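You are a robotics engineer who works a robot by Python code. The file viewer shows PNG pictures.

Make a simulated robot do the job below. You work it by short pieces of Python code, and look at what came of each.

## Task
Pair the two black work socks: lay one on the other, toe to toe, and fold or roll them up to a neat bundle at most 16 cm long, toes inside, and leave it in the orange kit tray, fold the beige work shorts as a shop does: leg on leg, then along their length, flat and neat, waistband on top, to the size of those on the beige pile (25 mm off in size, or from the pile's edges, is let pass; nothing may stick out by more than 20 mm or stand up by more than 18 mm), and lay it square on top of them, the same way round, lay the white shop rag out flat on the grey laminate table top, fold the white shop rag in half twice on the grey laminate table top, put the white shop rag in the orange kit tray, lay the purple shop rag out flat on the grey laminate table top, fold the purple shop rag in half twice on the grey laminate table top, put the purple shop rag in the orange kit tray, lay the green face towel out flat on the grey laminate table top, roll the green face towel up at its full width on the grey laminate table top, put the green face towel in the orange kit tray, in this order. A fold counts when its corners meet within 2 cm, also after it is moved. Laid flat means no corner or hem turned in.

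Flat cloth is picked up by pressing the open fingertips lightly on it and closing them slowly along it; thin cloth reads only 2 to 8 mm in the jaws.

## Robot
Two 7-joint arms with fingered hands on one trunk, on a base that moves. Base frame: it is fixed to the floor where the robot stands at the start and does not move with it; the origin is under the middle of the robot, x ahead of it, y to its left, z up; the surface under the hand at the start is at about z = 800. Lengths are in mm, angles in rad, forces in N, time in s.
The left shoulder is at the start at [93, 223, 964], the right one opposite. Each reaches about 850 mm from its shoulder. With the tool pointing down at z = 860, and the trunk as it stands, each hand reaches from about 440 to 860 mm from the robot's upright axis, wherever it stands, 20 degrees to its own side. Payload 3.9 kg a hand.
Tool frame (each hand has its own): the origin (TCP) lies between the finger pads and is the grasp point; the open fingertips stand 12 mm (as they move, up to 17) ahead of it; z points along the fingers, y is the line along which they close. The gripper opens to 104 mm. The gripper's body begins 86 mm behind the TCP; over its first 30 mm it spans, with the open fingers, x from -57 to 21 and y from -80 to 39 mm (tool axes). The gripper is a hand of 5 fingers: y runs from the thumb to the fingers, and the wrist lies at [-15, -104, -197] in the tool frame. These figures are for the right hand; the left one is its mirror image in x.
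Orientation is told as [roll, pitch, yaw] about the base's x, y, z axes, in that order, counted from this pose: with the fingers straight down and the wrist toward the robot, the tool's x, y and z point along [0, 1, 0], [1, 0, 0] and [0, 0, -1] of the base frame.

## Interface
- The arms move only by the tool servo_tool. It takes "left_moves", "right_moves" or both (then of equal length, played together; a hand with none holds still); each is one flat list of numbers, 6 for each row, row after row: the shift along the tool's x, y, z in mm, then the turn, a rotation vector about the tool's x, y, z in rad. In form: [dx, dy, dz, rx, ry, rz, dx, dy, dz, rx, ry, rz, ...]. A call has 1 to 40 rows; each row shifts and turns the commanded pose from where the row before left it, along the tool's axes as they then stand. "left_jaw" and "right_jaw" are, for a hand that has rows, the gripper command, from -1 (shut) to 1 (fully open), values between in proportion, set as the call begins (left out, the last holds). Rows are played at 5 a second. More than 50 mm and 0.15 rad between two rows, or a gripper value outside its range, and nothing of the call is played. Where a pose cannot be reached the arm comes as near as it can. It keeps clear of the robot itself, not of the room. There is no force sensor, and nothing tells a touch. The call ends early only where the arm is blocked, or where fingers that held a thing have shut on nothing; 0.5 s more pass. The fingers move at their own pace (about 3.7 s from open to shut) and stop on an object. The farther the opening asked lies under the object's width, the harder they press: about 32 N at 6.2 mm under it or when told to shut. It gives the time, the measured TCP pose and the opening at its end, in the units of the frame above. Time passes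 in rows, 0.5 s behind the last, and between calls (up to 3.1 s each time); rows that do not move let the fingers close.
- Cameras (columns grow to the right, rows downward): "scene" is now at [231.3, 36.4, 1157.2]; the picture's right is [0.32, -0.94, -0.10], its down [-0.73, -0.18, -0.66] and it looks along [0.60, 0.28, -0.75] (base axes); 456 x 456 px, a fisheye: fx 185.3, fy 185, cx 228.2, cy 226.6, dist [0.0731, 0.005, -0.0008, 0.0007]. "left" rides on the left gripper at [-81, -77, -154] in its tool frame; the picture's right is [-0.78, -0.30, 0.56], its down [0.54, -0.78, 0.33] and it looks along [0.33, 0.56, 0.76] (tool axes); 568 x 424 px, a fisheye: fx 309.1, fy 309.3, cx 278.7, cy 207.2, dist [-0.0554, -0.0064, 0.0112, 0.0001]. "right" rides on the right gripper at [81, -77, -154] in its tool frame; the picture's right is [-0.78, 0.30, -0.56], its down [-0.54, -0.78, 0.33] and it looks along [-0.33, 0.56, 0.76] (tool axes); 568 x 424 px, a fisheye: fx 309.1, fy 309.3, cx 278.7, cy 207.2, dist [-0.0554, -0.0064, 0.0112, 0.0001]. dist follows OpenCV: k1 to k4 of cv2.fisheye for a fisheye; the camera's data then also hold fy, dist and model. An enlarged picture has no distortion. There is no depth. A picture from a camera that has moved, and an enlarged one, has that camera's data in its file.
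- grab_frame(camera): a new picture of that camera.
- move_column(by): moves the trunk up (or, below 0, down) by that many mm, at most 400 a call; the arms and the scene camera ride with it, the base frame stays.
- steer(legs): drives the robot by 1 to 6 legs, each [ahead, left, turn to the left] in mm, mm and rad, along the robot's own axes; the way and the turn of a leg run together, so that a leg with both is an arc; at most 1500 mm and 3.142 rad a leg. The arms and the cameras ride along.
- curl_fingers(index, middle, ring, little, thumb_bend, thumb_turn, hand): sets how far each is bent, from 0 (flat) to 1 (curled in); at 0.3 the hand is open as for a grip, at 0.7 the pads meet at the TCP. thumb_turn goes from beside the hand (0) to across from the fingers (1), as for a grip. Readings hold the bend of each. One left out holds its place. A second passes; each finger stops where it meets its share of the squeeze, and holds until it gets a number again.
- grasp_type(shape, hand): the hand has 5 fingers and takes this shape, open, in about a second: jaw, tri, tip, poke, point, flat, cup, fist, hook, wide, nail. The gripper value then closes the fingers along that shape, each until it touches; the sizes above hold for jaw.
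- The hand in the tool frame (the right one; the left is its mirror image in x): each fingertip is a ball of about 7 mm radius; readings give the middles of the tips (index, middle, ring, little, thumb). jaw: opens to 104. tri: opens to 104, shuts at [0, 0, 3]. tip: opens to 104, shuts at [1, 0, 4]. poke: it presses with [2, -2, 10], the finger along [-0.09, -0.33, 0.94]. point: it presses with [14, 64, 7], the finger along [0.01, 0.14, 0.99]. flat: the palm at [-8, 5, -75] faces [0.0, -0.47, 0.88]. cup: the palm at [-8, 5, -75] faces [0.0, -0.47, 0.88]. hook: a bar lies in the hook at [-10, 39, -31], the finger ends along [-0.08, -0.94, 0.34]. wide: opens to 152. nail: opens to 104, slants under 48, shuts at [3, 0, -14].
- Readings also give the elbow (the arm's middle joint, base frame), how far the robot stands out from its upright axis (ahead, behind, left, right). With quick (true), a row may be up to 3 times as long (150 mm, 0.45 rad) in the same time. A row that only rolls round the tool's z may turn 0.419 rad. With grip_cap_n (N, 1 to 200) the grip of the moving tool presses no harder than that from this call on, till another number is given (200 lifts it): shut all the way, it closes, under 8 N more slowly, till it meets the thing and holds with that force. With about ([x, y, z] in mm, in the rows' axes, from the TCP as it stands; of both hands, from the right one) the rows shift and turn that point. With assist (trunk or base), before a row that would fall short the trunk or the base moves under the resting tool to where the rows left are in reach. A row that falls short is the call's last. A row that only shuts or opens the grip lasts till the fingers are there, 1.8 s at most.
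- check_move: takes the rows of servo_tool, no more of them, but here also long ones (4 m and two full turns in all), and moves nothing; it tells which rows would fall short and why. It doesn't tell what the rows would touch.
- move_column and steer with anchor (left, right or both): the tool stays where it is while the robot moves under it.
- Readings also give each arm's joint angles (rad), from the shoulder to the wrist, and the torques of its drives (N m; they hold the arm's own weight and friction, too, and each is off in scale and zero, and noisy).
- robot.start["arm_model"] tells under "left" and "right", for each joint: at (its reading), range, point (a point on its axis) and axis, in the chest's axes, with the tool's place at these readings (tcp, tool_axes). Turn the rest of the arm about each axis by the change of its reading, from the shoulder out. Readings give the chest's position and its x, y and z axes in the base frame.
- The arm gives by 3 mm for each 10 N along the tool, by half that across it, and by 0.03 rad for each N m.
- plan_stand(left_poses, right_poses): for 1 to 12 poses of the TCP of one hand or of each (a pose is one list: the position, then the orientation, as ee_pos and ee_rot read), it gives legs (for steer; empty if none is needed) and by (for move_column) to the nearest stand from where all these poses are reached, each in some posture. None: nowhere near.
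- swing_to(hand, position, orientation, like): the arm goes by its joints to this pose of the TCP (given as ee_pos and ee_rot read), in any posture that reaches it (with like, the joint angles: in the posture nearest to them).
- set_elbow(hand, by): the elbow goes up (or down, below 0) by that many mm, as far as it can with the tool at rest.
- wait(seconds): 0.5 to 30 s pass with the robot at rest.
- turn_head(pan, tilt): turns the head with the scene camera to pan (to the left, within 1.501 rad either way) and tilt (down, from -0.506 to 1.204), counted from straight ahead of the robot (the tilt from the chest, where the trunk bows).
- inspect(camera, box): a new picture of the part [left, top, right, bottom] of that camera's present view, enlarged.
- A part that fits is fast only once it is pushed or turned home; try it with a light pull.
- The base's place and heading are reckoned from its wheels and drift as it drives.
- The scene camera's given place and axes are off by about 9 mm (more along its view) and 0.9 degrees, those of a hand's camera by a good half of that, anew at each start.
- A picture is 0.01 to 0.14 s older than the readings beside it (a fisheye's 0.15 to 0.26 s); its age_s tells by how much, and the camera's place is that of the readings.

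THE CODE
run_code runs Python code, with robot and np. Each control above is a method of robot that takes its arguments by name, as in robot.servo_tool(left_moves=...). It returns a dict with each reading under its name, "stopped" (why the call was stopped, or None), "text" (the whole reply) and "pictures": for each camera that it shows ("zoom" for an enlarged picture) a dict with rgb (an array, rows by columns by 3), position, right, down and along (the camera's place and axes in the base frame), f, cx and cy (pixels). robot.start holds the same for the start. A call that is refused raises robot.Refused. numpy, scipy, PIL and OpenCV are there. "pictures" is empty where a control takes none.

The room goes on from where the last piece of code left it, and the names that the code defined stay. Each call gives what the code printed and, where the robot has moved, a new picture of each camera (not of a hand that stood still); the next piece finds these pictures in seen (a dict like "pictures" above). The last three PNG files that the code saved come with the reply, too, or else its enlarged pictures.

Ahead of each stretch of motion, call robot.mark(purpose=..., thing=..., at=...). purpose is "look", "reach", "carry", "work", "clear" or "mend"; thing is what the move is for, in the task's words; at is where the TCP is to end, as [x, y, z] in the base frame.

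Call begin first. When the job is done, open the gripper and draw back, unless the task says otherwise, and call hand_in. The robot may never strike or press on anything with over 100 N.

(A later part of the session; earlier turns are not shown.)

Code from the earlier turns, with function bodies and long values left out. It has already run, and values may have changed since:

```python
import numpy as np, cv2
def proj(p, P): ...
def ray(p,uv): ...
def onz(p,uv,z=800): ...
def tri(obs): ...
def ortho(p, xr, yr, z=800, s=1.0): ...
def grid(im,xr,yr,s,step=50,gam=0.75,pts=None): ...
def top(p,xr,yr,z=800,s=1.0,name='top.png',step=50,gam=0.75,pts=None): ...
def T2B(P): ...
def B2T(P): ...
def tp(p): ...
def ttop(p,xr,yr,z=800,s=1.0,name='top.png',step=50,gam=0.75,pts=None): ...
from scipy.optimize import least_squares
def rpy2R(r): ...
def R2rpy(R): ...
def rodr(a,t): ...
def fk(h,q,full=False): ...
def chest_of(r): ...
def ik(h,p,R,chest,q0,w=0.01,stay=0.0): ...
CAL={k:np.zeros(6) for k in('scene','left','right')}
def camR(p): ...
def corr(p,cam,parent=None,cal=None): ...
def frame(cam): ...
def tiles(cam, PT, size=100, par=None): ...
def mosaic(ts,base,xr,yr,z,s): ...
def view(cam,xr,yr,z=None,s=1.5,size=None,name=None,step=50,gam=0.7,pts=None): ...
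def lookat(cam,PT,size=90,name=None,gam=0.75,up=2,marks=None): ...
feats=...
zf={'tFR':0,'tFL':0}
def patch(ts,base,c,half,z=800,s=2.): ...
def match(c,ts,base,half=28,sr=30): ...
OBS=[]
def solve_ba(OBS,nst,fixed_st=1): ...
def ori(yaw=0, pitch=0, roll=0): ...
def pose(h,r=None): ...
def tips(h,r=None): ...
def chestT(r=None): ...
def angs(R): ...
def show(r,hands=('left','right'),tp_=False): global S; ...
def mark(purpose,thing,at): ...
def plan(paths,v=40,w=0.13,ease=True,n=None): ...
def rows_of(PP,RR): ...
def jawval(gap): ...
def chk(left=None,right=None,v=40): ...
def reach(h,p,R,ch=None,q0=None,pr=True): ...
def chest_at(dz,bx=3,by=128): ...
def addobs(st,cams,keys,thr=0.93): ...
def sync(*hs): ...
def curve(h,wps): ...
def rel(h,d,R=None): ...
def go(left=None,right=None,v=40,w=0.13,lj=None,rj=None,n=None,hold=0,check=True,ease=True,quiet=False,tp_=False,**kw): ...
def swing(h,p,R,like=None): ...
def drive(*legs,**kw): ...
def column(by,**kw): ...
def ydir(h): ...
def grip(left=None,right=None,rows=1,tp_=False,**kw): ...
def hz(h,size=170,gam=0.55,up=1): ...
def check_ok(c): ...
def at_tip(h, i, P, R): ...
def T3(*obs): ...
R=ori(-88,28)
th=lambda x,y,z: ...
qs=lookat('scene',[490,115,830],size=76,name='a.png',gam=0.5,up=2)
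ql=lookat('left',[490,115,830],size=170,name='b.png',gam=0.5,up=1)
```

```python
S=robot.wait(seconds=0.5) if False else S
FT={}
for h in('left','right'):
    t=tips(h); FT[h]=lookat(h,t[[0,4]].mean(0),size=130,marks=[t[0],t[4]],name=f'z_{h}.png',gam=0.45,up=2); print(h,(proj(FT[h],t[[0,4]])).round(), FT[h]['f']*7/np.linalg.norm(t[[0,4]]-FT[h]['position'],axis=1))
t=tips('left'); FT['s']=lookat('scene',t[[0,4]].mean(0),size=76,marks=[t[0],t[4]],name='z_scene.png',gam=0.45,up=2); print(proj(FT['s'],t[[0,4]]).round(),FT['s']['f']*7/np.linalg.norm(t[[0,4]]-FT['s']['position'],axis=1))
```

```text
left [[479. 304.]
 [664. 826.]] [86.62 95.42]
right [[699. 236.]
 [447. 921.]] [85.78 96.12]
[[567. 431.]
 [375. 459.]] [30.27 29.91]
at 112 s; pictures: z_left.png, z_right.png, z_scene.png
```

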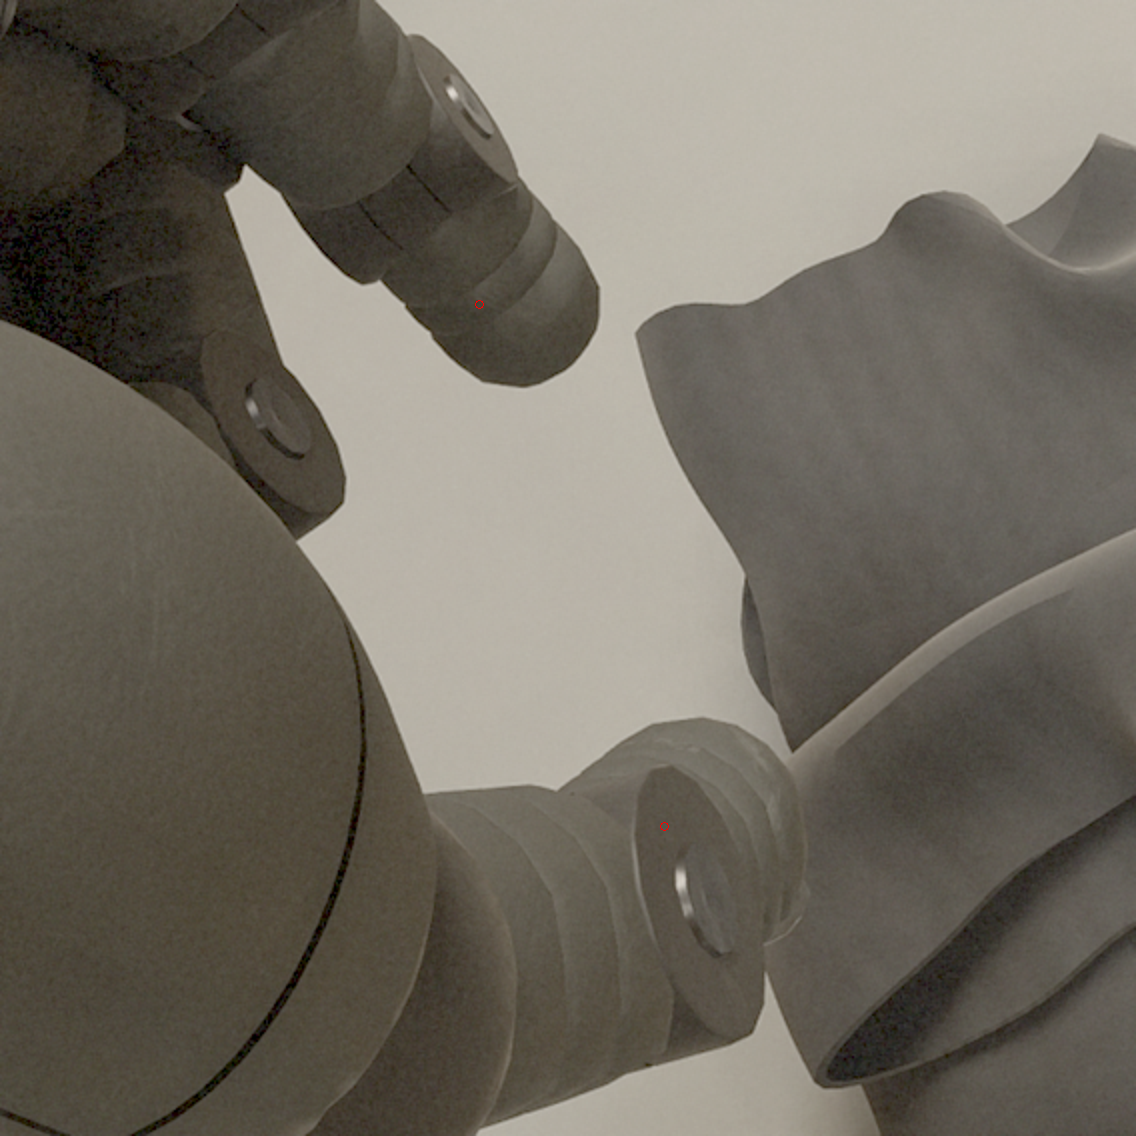

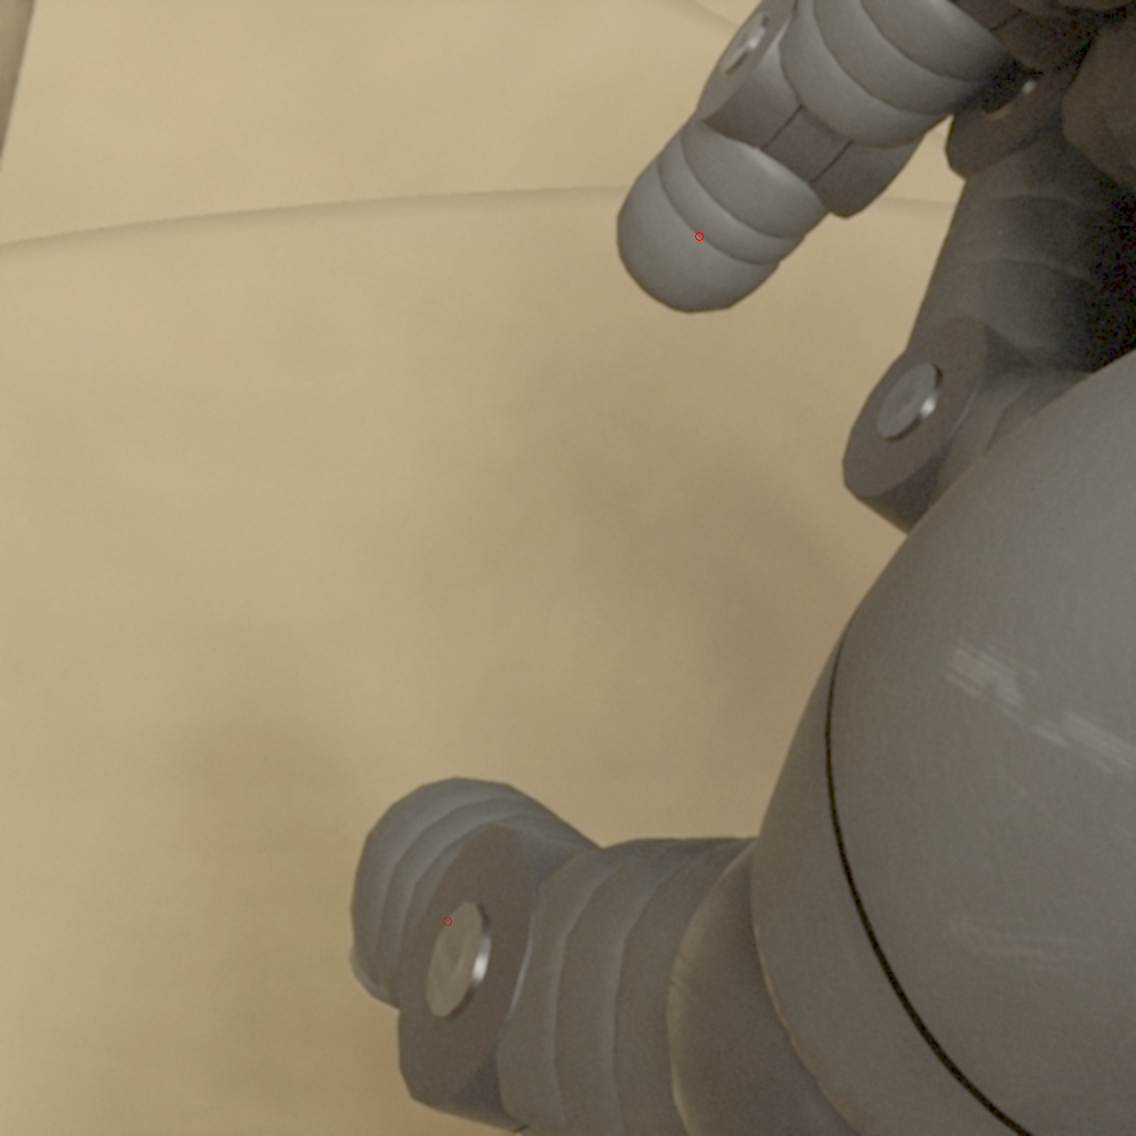

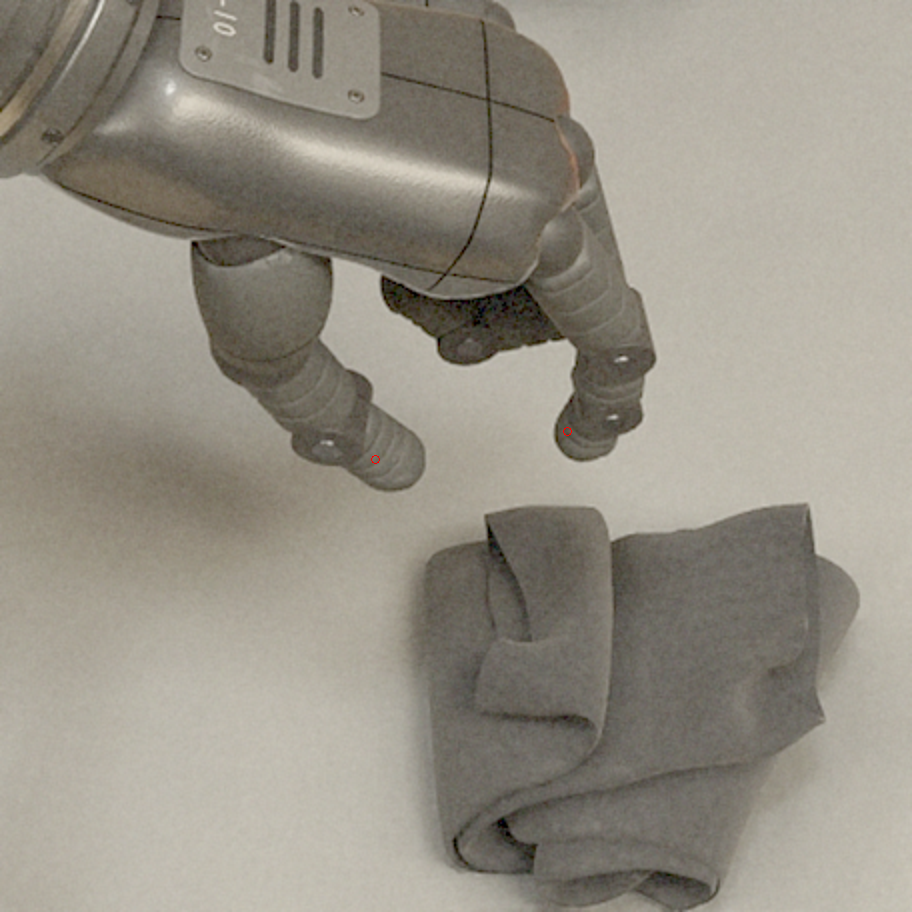

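```python
KN=[]  # (cam, raw parent in T, known point, raw uv)
PAR={c:frame(c) for c in('scene','left','right')}
def rawuv(cam,q,uv): 
    b=tp(corr(PAR[cam],cam)); return proj(b,b['position']+300*ray(q,uv))
tl,tr=tips('left'),tips('right')
for cam,q,X,uv in(('scene',FT['s'],tl[0],(586,431)),('scene',FT['s'],tl[4],(393,458)),('left',FT['left'],tl[0],(513,300)),('left',FT['left'],tl[4],(698,822)),('right',FT['right'],tr[0],(703,226)),('right',FT['right'],tr[4],(457,884))):
    KN.append((cam,tp(PAR[cam]),X,rawuv(cam,q,uv)))
b=tp(corr(PAR['scene'],'scene'))
for p,y,tt,off in(([749.6,250.8,899.7],-75,[-0.6,57.4,1.7],(-2,2)),([749.6,250.8,899.7],-75,[-.3,-58.2,1.9],(0,2)),([588.7,-2.2,899.5],116.8,[.9,57.4,3.1],(-5,6)),([588.7,-2.2,899.5],116.8,[.5,-59.4,1.8],(-8,3))):
    X=np.array(p)+ori(y)@np.array(tt); KN.append(('scene',tp(PAR['scene']),X,proj(b,X)+np.array(off)*76/912))
for i,(a,c) in enumerate((((322,473),(355,364)),((331,285),(177,441)),((343,404),(283,343)),((641,275),(108,180)),((657,484),(268,114)))):
    k=f'x{i}'; X=tri([(qs,a),(ql,c)])[0]; feats[k]=tuple(X[:2]); zf[k]=35
    OBS.append(('scene',2,tp(PAR['scene']),k,rawuv('scene',qs,a))); OBS.append(('left',2,tp(PAR['left']),k,rawuv('left',ql,c)))
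def solve_ba(OBS,nst,fixed_st=2):
    keys=sorted(set(o[3] for o in OBS)); cams=['scene','left','right']
    def unpack(x):
        cal={c:x[6*i:6*i+6]*[1,1,1,.01,.01,.01] for i,c in enumerate(cams)}
        return cal,x[18],x[19:19+3*nst].reshape(nst,3),x[19+3*nst:].reshape(-1,3)
    def f(x):
        cal,zt,stp,pts=unpack(x); res=[]
        for cam,st,b,k,uv in OBS:
            X=pts[keys.index(k)].copy(); d=stp[st]; c,s_=np.cos(d[2]*.01),np.sin(d[2]*.01)
            X=np.array([c*X[0]-s_*X[1]+d[0],s_*X[0]+c*X[1]+d[1],X[2]])
            q=corr(b,cam,cal=cal); e=(proj(q,X)-uv)*np.linalg.norm(X-q['position'])/q['f']
            res+=list(e/(1.5 if st<2 else 1.0))
        for cam,b,X,uv in KN:
            q=corr(b,cam,cal=cal); res+=list((proj(q,X)-uv)*np.linalg.norm(X-q['position'])/q['f']/0.7)
        for i,c in enumerate(cams):
            sg=np.array([6,6,9,.9,.9,.9])*(1 if c=='scene' else .6); res+=list(x[6*i:6*i+6]/sg)
        res.append((zt-801)/1.5)
        for i in range(nst): res+=list(stp[i]/([.01,.01,.001] if i==fixed_st else [5,5,1]))
        for k,p in zip(keys,pts): res.append((p[2]-zt-zf.get(k,3))/(1.5 if k[0] in'ABt' else 50 if k[0]=='x' else 5))
        return np.array(res)
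    x0=np.r_[np.zeros(18),800,np.zeros(3*nst),np.array([[*feats[k],800+zf.get(k,3)] for k in keys]).ravel()]
    r=least_squares(f,x0,loss='soft_l1',f_scale=2); cal,zt,stp,pts=unpack(r.x); n=2*len(OBS)
    print('rms',np.sqrt(np.mean(r.fun[:n]**2)),'zt',zt,'st',stp); print('last',r.fun[n-20:n]); print('known',r.fun[n:n+2*len(KN)]*.7)
    for c in cams: print(c,cal[c]*[1,1,1,57.3,57.3,57.3])
    for k,p in zip(keys,pts): print(k,p)
    return cal,zt
cal,zt=solve_ba(OBS,3)
```

```text
rms 0.7009638936418294 zt 799.5371140182002 st [[ 1.65 -0.55 -0.03]
 [-2.52 -0.18 -0.16]
 [ 0.    0.    0.  ]]
last [-0.72  1.37 -1.76 -0.35 -0.45  1.88 -2.03 -0.16 -0.43  1.05 -1.19 -0.18 -0.19  1.28 -1.32  0.   -0.56  1.88 -2.29 -0.16]
known [-2.18 -0.12 -1.56  0.21  0.81 -0.13  1.41 -0.39 -0.1  -0.03  0.36  0.8   0.16  0.49  0.23  0.58  1.58 -1.79  0.54 -0.98]
scene [-14.23   8.8   -5.63   0.36   0.2    1.33]
left [-7.54  0.02  0.06 -0.2  -0.09  0.39]
right [ 4.66 -0.08 -2.5  -0.14 -0.   -0.1 ]
A1 [800.68 282.82 802.52]
A2 [726.01 287.57 802.13]
Ain [697.12 112.36 800.6 ]
Atoe [553.98 -25.24 802.1 ]
B1 [554.32 315.61 802.73]
B2 [476.43 313.61 804.69]
Bin [459.45 131.87 802.02]
Btoe [339.32 -15.96 802.5 ]
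gr [746.66 557.46 802.54]
pur [838.54 -15.46 801.42]
tFL [311.35 818.98 799.54]
tFR [ 308.39 -484.6   799.62]
wh [801.58 459.18 802.2 ]
wh2 [991.77 337.21 800.44]
x0 [478.9  154.53 827.31]
x1 [542.15 151.18 821.64]
x2 [490.44 148.01 844.  ]
x3 [531.82  62.3  839.12]
x4 [472.03  64.31 827.88]
at 112 s; pictures: none, as the robot has not moved
```

```python
p_before=pose('left')[0]
show(robot.wait(seconds=0.5),('left',))
t=tips('left'); FT['s']=lookat('scene',t[[0,4]].mean(0),size=76,marks=[t[0],t[4]],name='z_scene.png',gam=0.45,up=2); print(proj(FT['s'],t[[0,4]]).round())
ql=lookat('left',[490,115,830],size=170,name='b.png',gam=0.5,up=1)
```

```text
t 112.6 stopped None baseT [ 96. 130.] -0.005
  left [494.8 150.  929.6] ypr [-88.4  10.3   0.2] gap 30.8 q [ 1.08  0.65 -0.96  1.97  1.56 -1.19 -0.42] el [365. 537. 999.]
[[567. 431.]
 [375. 459.]]
at 113 s; pictures: scene, z_scene.png, b.png
```

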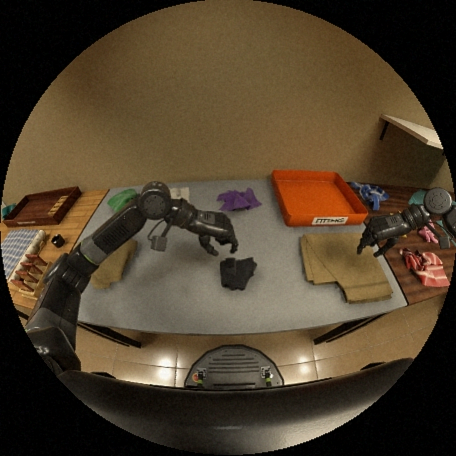

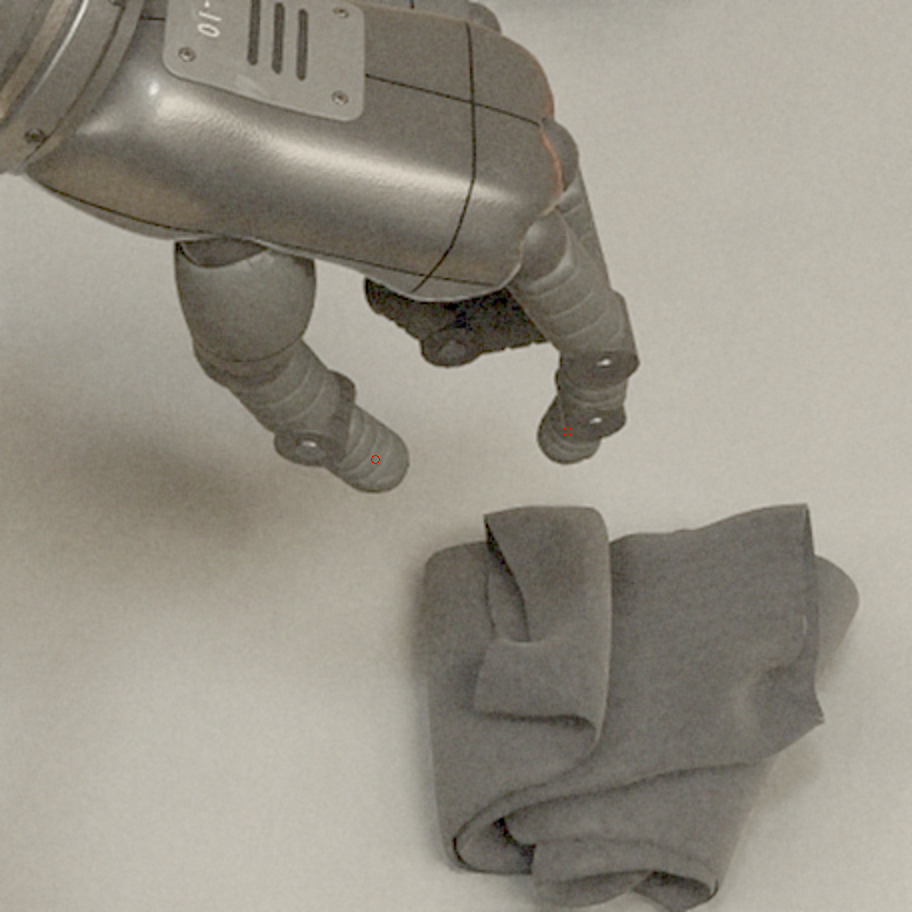

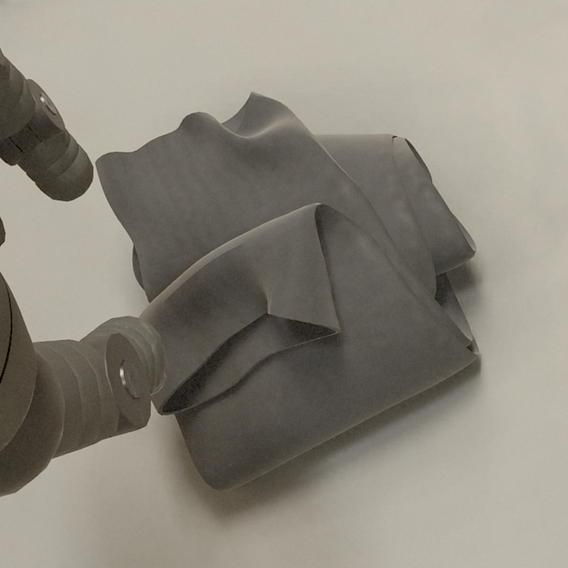

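```python
PAR={c:frame(c) for c in('scene','left','right')}
tl=tips('left')
KN[0]=('scene',tp(PAR['scene']),tl[0],rawuv('scene',FT['s'],(568,434))); KN[1]=('scene',tp(PAR['scene']),tl[4],rawuv('scene',FT['s'],(377,460)))
OBS=[o for o in OBS if o[3][0]!='x']
for i,(a,c) in enumerate((((322,473),(339,332)),((331,285),(163,413)),((343,404),(268,313)),((641,275),(97,158)),((657,484),(253,93)))):
    k=f'x{i}'
    OBS.append(('scene',2,tp(PAR['scene']),k,rawuv('scene',qs,a))); OBS.append(('left',2,tp(PAR['left']),k,rawuv('left',ql,c)))
cal,zt=solve_ba(OBS,3); CAL.update(cal)
```

```text
rms 0.5072064576526497 zt 800.2428284660432 st [[ 0.29 -0.49 -0.13]
 [-2.52  0.68 -0.22]
 [ 0.   -0.    0.  ]]
last [-0.22  0.43 -0.49 -0.1  -0.23  0.94 -0.97 -0.06 -0.06  0.19 -0.19 -0.01 -0.09  0.62 -0.63  0.02 -0.25  0.74 -0.81 -0.05]
known [-0.01 -0.25  0.05  0.17 -0.03  0.13  0.38 -0.22 -0.03 -0.21  0.16  0.79 -0.    0.5  -0.15  0.42  0.46 -1.03  0.48 -0.1 ]
scene [-8.44  8.84 -3.85  0.39 -0.25  1.16]
left [-6.91 -0.95 -0.82 -0.38 -0.05  0.19]
right [ 4.64  0.6  -1.48 -0.02 -0.02 -0.29]
A1 [799.39 282.96 803.4 ]
A2 [724.76 287.34 802.93]
Ain [696.66 112.39 801.46]
Atoe [554.65 -25.57 803.21]
B1 [553.77 314.27 803.23]
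B2 [476.08 311.77 805.05]
Bin [459.94 130.25 802.67]
Btoe [341.03 -17.65 803.35]
gr [744.61 557.81 803.24]
pur [838.05 -14.09 802.37]
tFL [307.58 816.69 800.24]
tFR [ 313.61 -482.73  800.26]
wh [799.05 458.82 803.59]
wh2 [988.75 338.2  801.98]
x0 [473.49 151.43 840.83]
x1 [534.31 148.89 836.38]
x2 [485.15 145.25 856.22]
x3 [525.78  62.39 851.25]
x4 [468.76  63.53 838.99]
at 113 s; pictures: none, as the robot has not moved
```

```python
R=ori(-90,22)
mark('reach','black work socks',[490,147,848])
go(left=[([490,152,880],R),([490,147,849],R)],n=5,lj=jawval(24),hold=1)
grip(left=-1,tp_=True)
mark('work','black work socks',[493,82,862])
go(left=[([491,132,872],ori(-90,10)),([492,105,874],ori(-90,-10)),([493,80,862],ori(-90,-25))],v=14,hold=2)
qs=lookat('scene',[490,115,830],size=76,name='a.png',gam=0.5,up=2)
ql=lookat('left',[490,115,830],size=200,name='b.png',gam=0.5,up=1)
```

```text
t 114.1 stopped None baseT [ 96. 130.] -0.005
  left [489.6 146.7 848.6] ypr [-90.2  22.1  -0.1] gap 22.2 q [ 0.78  0.68 -0.91  1.88  1.66 -0.97 -0.81] el [310. 546. 942.]
t 115.6 stopped None baseT [ 96. 130.] -0.005
  left [489.8 146.9 849. ] ypr [-90.1  22.1  -0.1] gap 0.0 q [ 0.78  0.68 -0.91  1.88  1.66 -0.97 -0.8 ] el [312. 546. 943.]
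    tips [[-0.9, 4.7, 5.4], [9.1, -4.1, -46.7], [25.0, -7.4, -56.0], [36.7, -7.9, -62.0], [-0.1, -5.2, 4.0]] bend [0.68, 0.93, 0.95, 0.96, 0.7, 1.0] tq [11.53, 2.12, 5.13, 4.6, 0.7, 1.01, -0.02]
t 117.8 stopped None baseT [ 96. 130.] -0.005
  left [492.8  79.9 861.5] ypr [-90.1 -24.7   0. ] gap 0.0 q [ 1.3   0.16 -1.32  1.63  1.27 -1.56 -0.17] el [ 438.  384. 1031.]
at 118 s; pictures: scene, left, a.png, b.png
```

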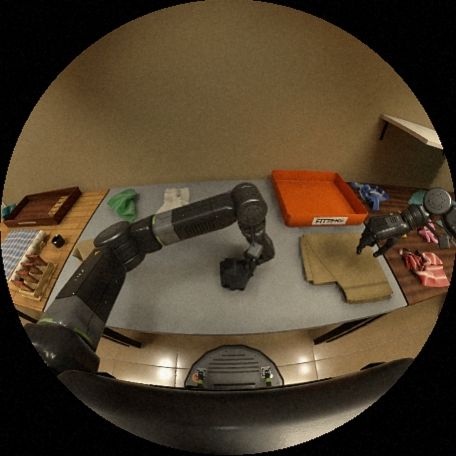

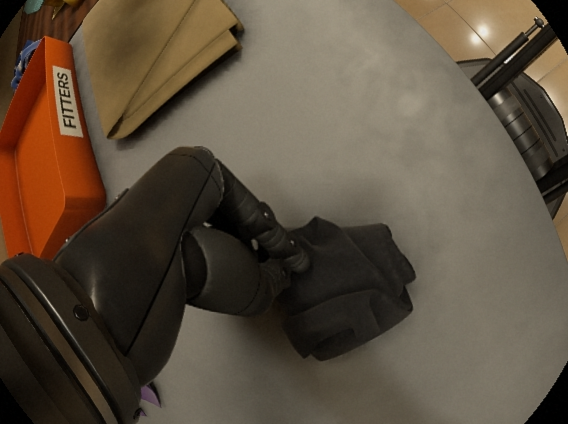

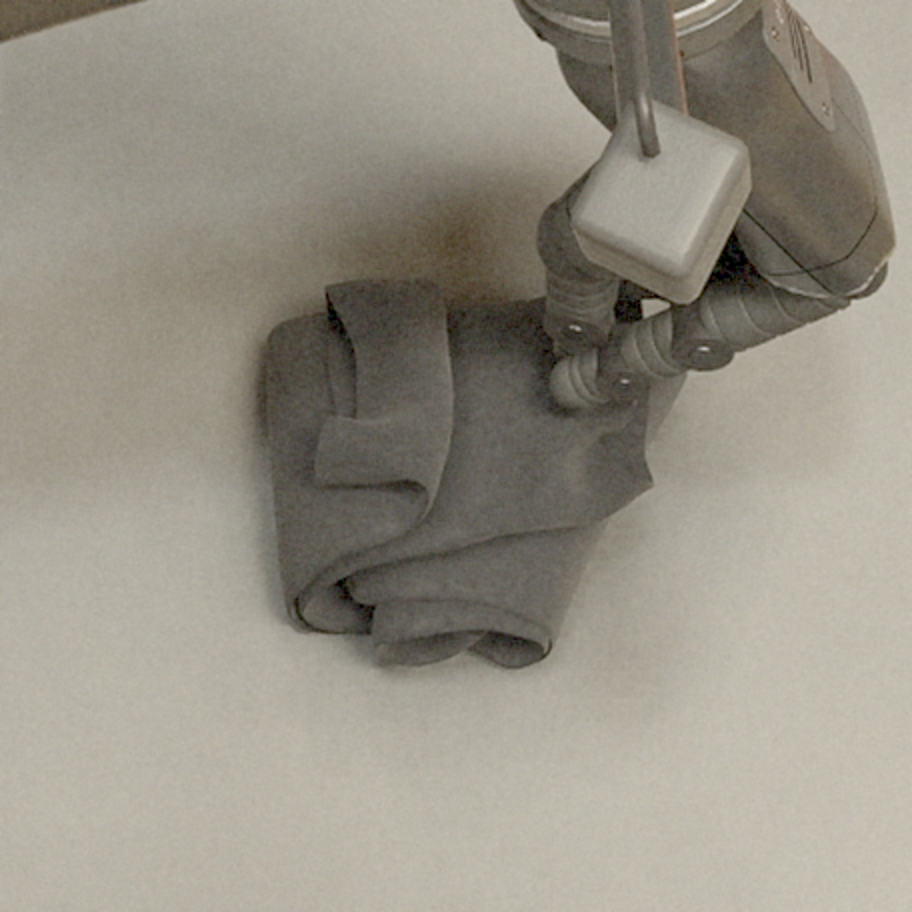

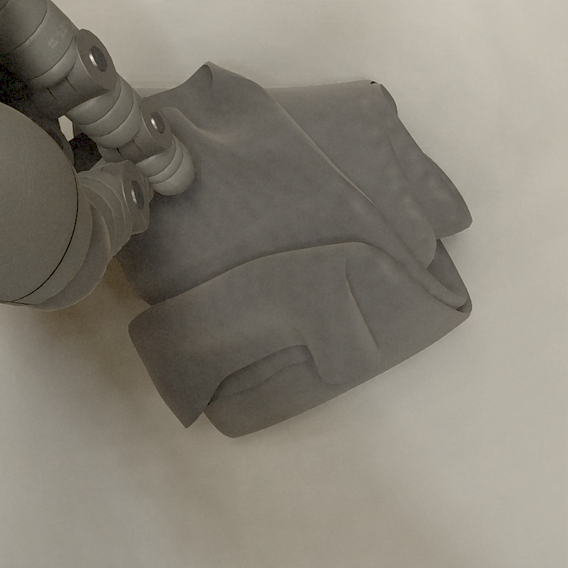

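```python
mark('mend','black work socks',[484,60,865])
R=ori(-90,25)
go(left=[([490,100,890],ori(-90,0)),([483,150,885],ori(-90,20))],lj=jawval(40),n=8,hold=1,tp_=True)
th=lambda x,y,z: at_tip('left',4,[x,y,z],R)
go(left=[th(481,170,845),th(481,160,837),th(482,144,837),th(483,128,846),th(485,108,855),th(488,72,856),th(488,66,880),([490,120,925],ori(-90,10))],v=11,hold=2)
qs=lookat('scene',[490,115,830],size=76,name='a.png',gam=0.5,up=2)
ql=lookat('left',[490,115,830],size=200,name='b.png',gam=0.5,up=1)
```

```text
t 120.1 stopped None baseT [ 96. 130.] -0.005
  left [482.8 149.4 885.1] ypr [-90.1  19.9   0.1] gap 41.8 q [ 0.87  0.71 -0.92  1.96  1.64 -1.01 -0.67] el [323. 553. 962.]
    tips [[-0.2, 27.2, 4.2], [8.7, -3.5, -47.9], [25.4, -7.0, -54.5], [35.6, -8.5, -61.5], [0.9, -29.1, 2.1]] bend [0.55, 0.93, 0.95, 0.96, 0.53, 1.0] tq [12.2, 1.82, 5.01, 3.61, 0.54, 0.99, 0.08]
t 125.2 stopped None baseT [ 96. 130.] -0.005
  left [489.9 120.2 924.6] ypr [-90.1  10.1   0. ] gap 41.8 q [ 1.09  0.56 -0.99  1.94  1.52 -1.19 -0.4 ] el [377. 513. 994.]
at 125 s; pictures: scene, left, a.png, b.png
```

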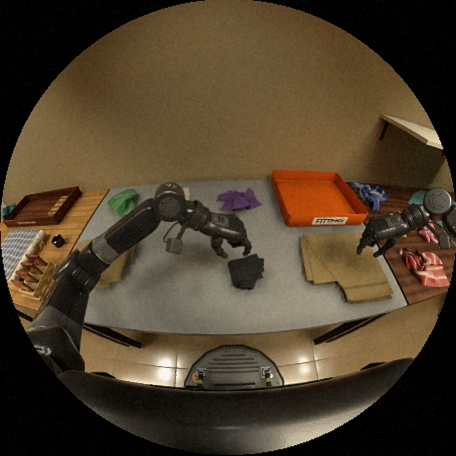

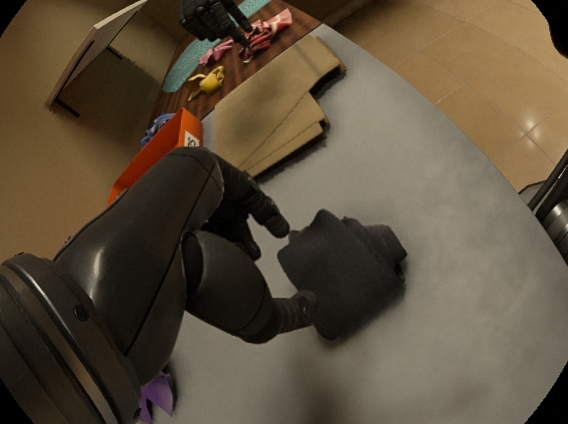

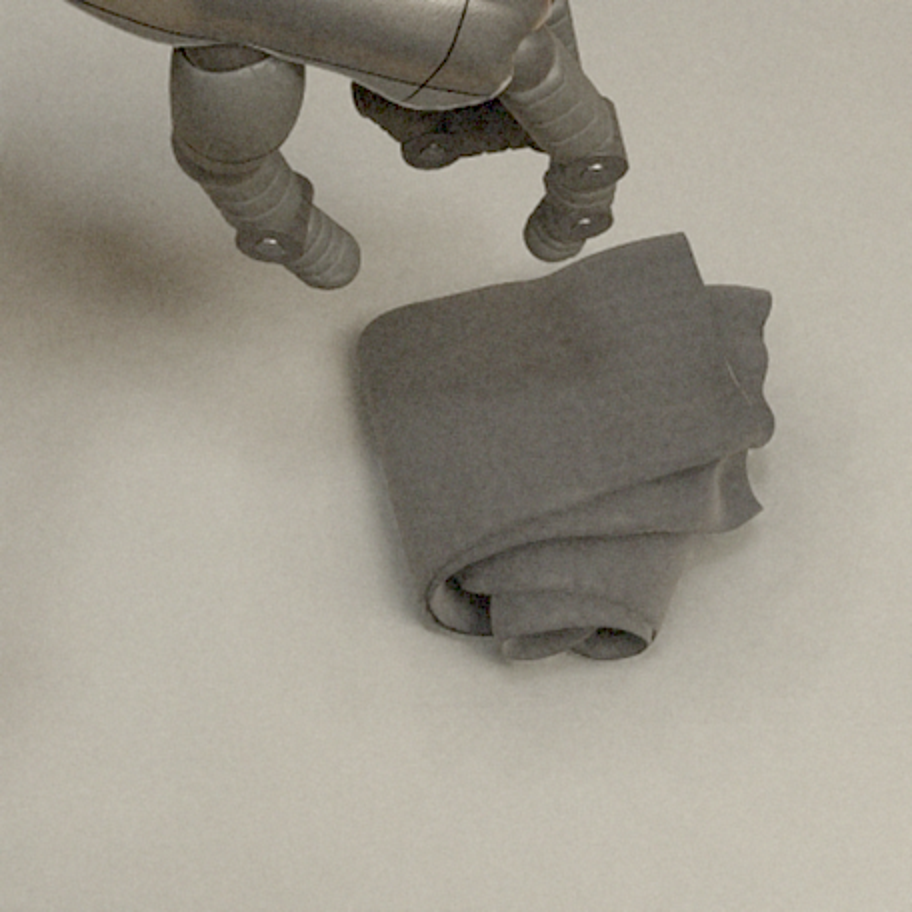

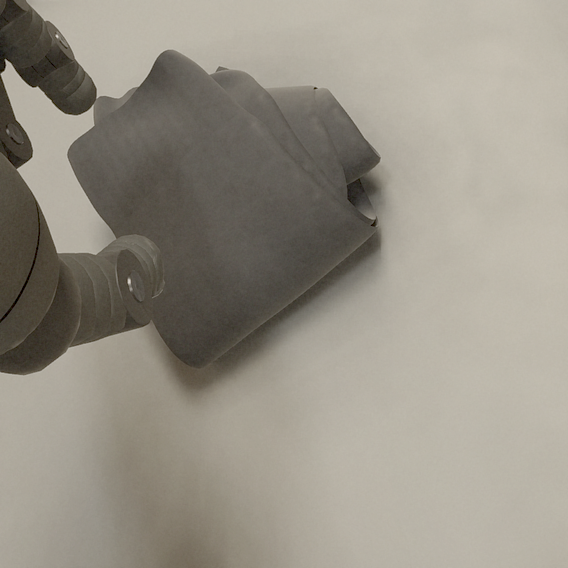

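```python
view('scene',(380,620),(-40,220),s=3,z=825,step=20,gam=0.5,name='a.png')
qs=lookat('scene',[850,-270,830],size=120,name='b.png',gam=0.7,up=2)
ql=lookat('left',[850,-200,830],size=170,name='c.png',gam=0.7,up=2)
```

```text
at 125 s; pictures: a.png, b.png, c.png
```

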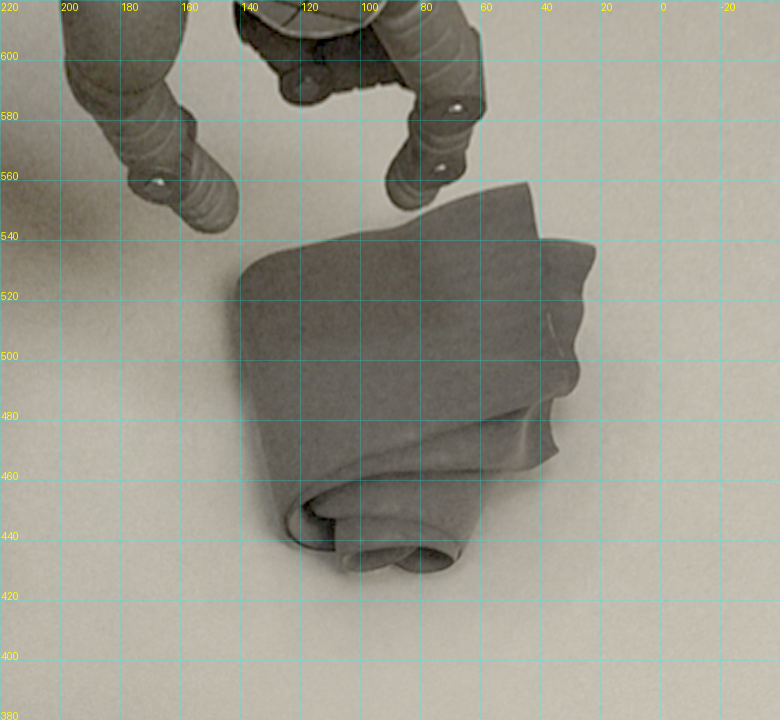

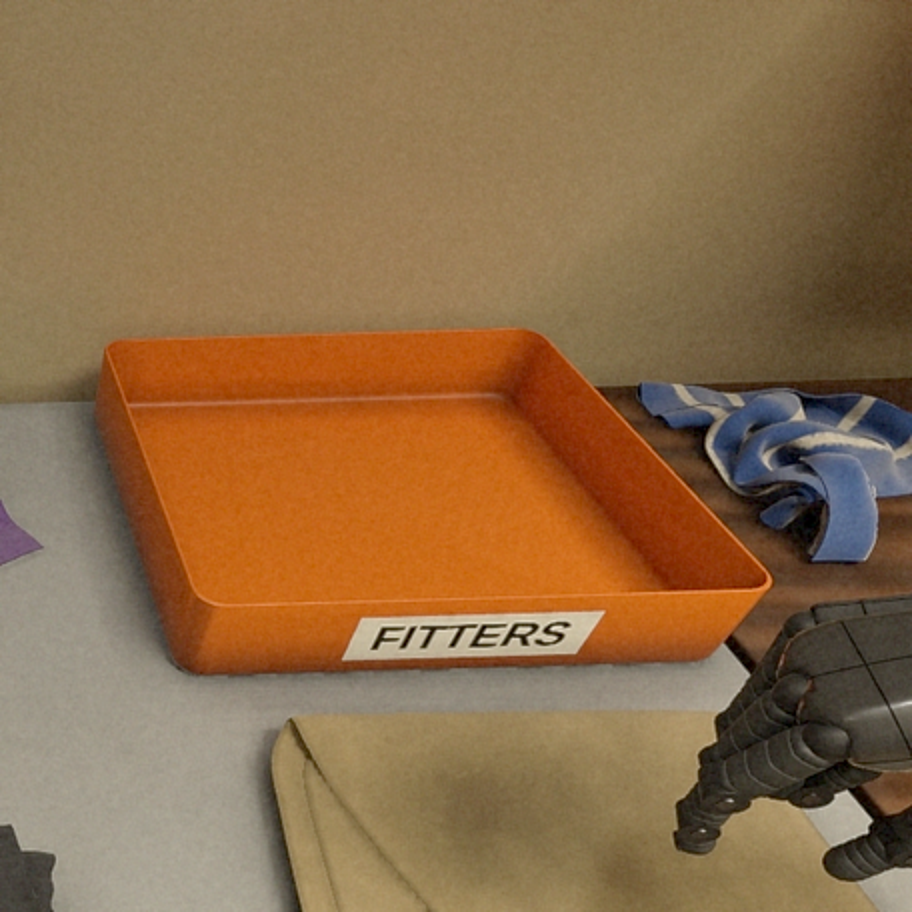

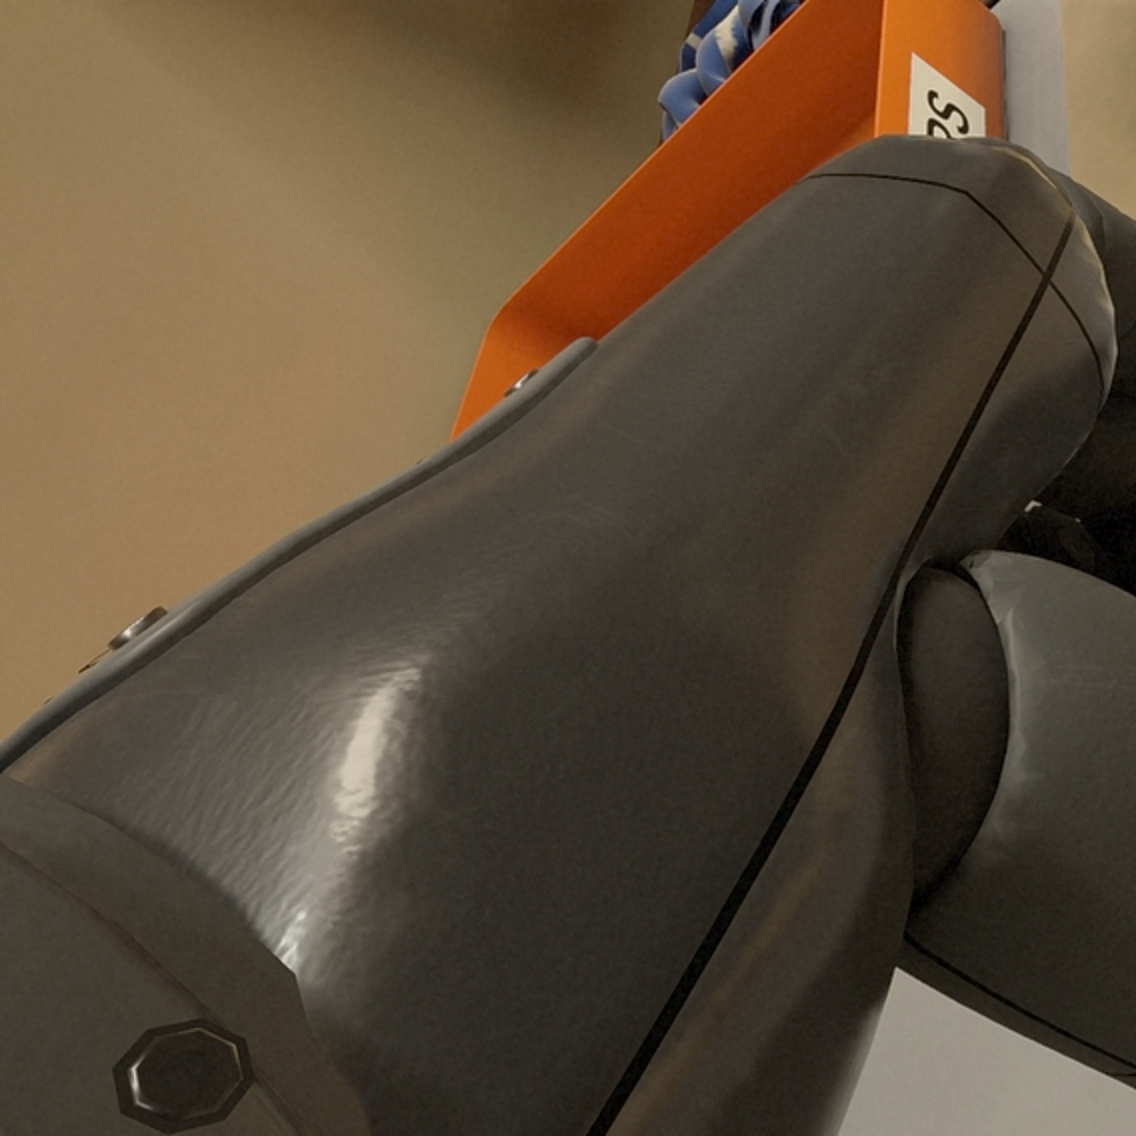

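```python
T3((qs,(605,611)),(ql,(912,54))); T3((qs,(577,653)),(ql,(984,107))); T3((qs,(530,329)),(ql,(497,312)))
for z in(865,872,880): print(z,[onz(qs,u,z).round() for u in((200,602),(772,586),(108,343),(535,329))])
print([onz(qs,u,802).round() for u in((185,672),(705,660),(130,405),(508,395),(665,588))])
for y,p in((0,0),(-20,0),(0,15),(20,15),(45,15)): reach('right',[780,-365,818],ori(y,p))
reach('right',[485,88,815],ori(95))
```

```text
[ 694.7 -361.3  853.1] [2.2 2.2]
[ 693.8 -361.6  814.1] [2.4 2.4]
[1021.  -457.3  870.7] [5.8 5.8]
865 [array([703., -94., 865.]), array([ 705., -470.,  865.]), array([1036.,  -96.,  865.]), array([1042., -472.,  865.])]
872 [array([696., -91., 872.]), array([ 698., -461.,  872.]), array([1023.,  -92.,  872.]), array([1029., -463.,  872.])]
880 [array([687., -87., 880.]), array([ 689., -450.,  880.]), array([1009.,  -88.,  880.]), array([1015., -452.,  880.])]
[array([699., -97., 802.]), array([ 699., -459.,  802.]), array([1036., -126.,  802.]), array([1037., -474.,  802.]), array([ 773., -472.,  802.])]
right [ 780 -365  818] [ 0. -0.  0.] q [ 1.29  0.55 -0.57  0.31  1.   -0.91 -0.47] err 0.2 0.0 el [ 400. -259. 1051.]
right [ 780 -365  818] [-20.  -0.   0.] q [ 1.23  0.63 -0.85  0.59  0.86 -0.91  0.25] err 0.0 0.0 el [ 381. -280. 1036.]
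right [ 780 -365  818] [ 0. 15.  0.] q [ 0.97  0.72 -0.52  0.8   1.08 -0.7  -0.3 ] err 0.0 0.0 el [ 334. -307.  990.]
right [ 780 -365  818] [20. 15.  0.] q [ 1.26  0.57 -0.2   0.18  1.25 -0.94 -1.24] err 1.5 0.0 el [ 391. -272. 1047.]
right [ 780 -365  818] [45. 15. -0.] q [ 1.31  0.62 -0.74  0.13  1.84 -1.17 -1.59] err 41.8 0.1 el [ 390. -278. 1060.]
right [485  88 815] [95. -0.  0.] q [ 1.09  0.65 -1.27  1.86  1.49 -1.1  -0.6 ] err 0.0 0.0 el [ 362. -279.  996.]
at 125 s; pictures: none, as the robot has not moved
```

```python
mark('reach','black work socks',[486,86,880])
show(robot.grasp_type(shape='wide',hand='right'),('right',),True)
go(left=[([490,260,990],ori(-75,5)),([480,430,1020],ori(-55,0))],right=[([475,-60,950],ori(85)),([486,85,885],ori(92))],rj=0.65,hold=2,tp_=True)
lookat('right',[486,86,830],size=260,name='z_right.png',gam=0.5,up=1,marks=[[*t[:2],820] for t in tips('right')])
```

```text
t 126.1 stopped None baseT [ 96. 130.] -0.005
  right [ 449.5 -260.6  950.5] ypr [75.  -0.  -0.4] gap 151.2 q [ 1.2   1.6  -1.09  1.86  2.16 -1.29 -1.13] el [ 138. -422. 1140.]
    tips [[5.7, 81.7, -14.7], [-11.3, 77.5, -11.0], [-27.7, 73.3, -10.9], [-45.4, 69.0, -28.5], [-0.8, -83.1, -13.6]] bend [0.15, 0.2, 0.21, 0.14, 0.0, 1.0] tq [5.95, 4.53, 4.86, 0.22, 0.88, 0.32, 0.22]
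t 129.8 stopped None baseT [ 96. 130.] -0.005
  left [ 481.7  430.1 1018.6] ypr [-55.2   0.1  -0.2] gap 41.8 q [ 1.03  1.41 -0.62  2.06  1.86 -1.31 -0.33] el [ 192.  674. 1112.]
    tips [[-0.2, 27.2, 4.2], [8.7, -3.5, -47.9], [25.4, -7.0, -54.5], [35.6, -8.5, -61.5], [0.1, -28.0, 1.6]] bend [0.55, 0.93, 0.95, 0.96, 0.53, 1.0] tq [7.36, 5.07, 5.64, -0.36, 0.24, 1.18, 0.06]
  right [486.5  84.8 884.8] ypr [92.  -0.4 -0.4] gap 126.0 q [ 1.31  0.71 -1.34  1.95  1.61 -1.09 -0.46] el [ 375. -293. 1056.]
    tips [[6.2, 69.0, -4.5], [-11.4, 70.3, -2.5], [-26.8, 70.5, -6.6], [-42.8, 67.7, -25.2], [0.1, -70.0, -5.0]] bend [0.24, 0.24, 0.23, 0.17, 0.0, 1.0] tq [12.9, 0.66, 4.83, 1.85, 0.49, 0.64, 0.14]
at 130 s; pictures: scene, right, left, z_right.png
```

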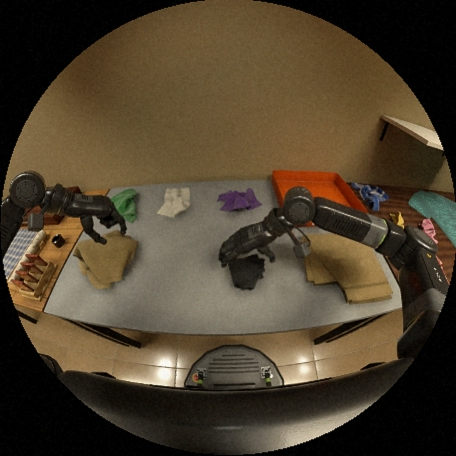

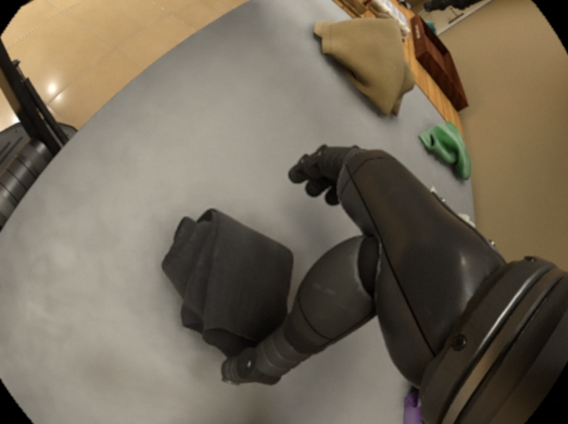

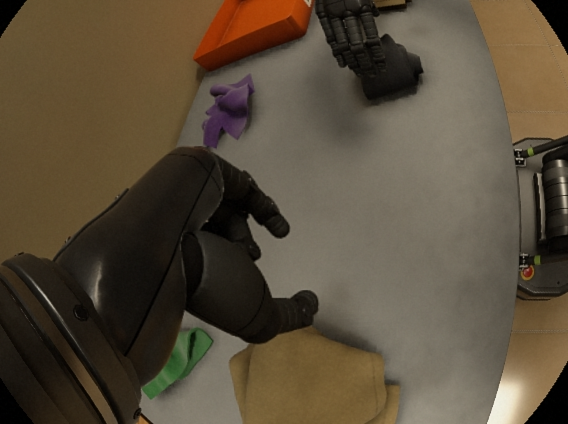

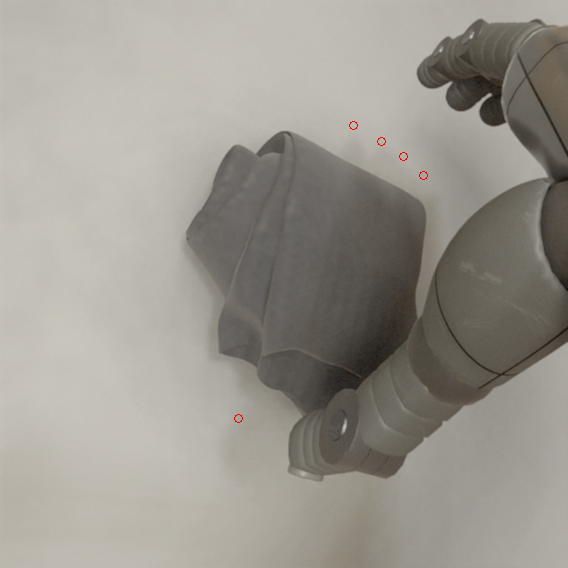

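```python
def wideval(g): return g/76.-1
mark('reach','black work socks',[486,87,818])
go(right=[([486,87,818],ori(92))],n=5)
grip(right=wideval(36),rows=16,tp_=True)
mark('carry','black work socks',[500,50,900])
go(right=[([488,84,860],ori(92)),([500,50,905],ori(85))],v=20,hold=2)
lookat('right',[500,50,890],size=260,name='z_right.png',gam=0.5,up=1)
lookat('left',[500,50,890],size=130,name='z_left.png',gam=0.5,up=1)
lookat('scene',[500,50,890],size=76,name='z_scene.png',gam=0.5,up=1)
```

```text
t 131.1 stopped None baseT [ 96. 130.] -0.005
  right [487.2  85.8 816.7] ypr [92.  -0.4 -0.4] gap 126.0 q [ 1.19  0.69 -1.39  1.89  1.51 -1.   -0.54] el [ 367. -288. 1023.]
t 136.1 stopped None baseT [ 96. 130.] -0.005
  right [486.5  86.  817.8] ypr [92.  -0.4 -0.5] gap 22.0 q [ 1.19  0.69 -1.39  1.89  1.51 -1.   -0.53] el [ 366. -289. 1024.]
    tips [[6.0, 16.9, 4.1], [-10.2, 15.3, 3.8], [-28.0, 11.0, 1.5], [-43.3, 12.6, -12.4], [1.2, -22.0, 2.5]] bend [0.63, 0.64, 0.67, 0.68, 0.58, 1.0] tq [11.95, 0.76, 3.99, 2.59, 0.34, 0.4, 0.18]
t 137.9 stopped None baseT [ 96. 130.] -0.005
  right [500.1  49.1 905.2] ypr [84.9 -0.  -0.3] gap 21.8 q [ 1.34  0.81 -1.3   1.98  1.63 -1.09 -0.4 ] el [ 356. -319. 1068.]
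at 138 s; pictures: scene, right, z_right.png, z_left.png, z_scene.png
```

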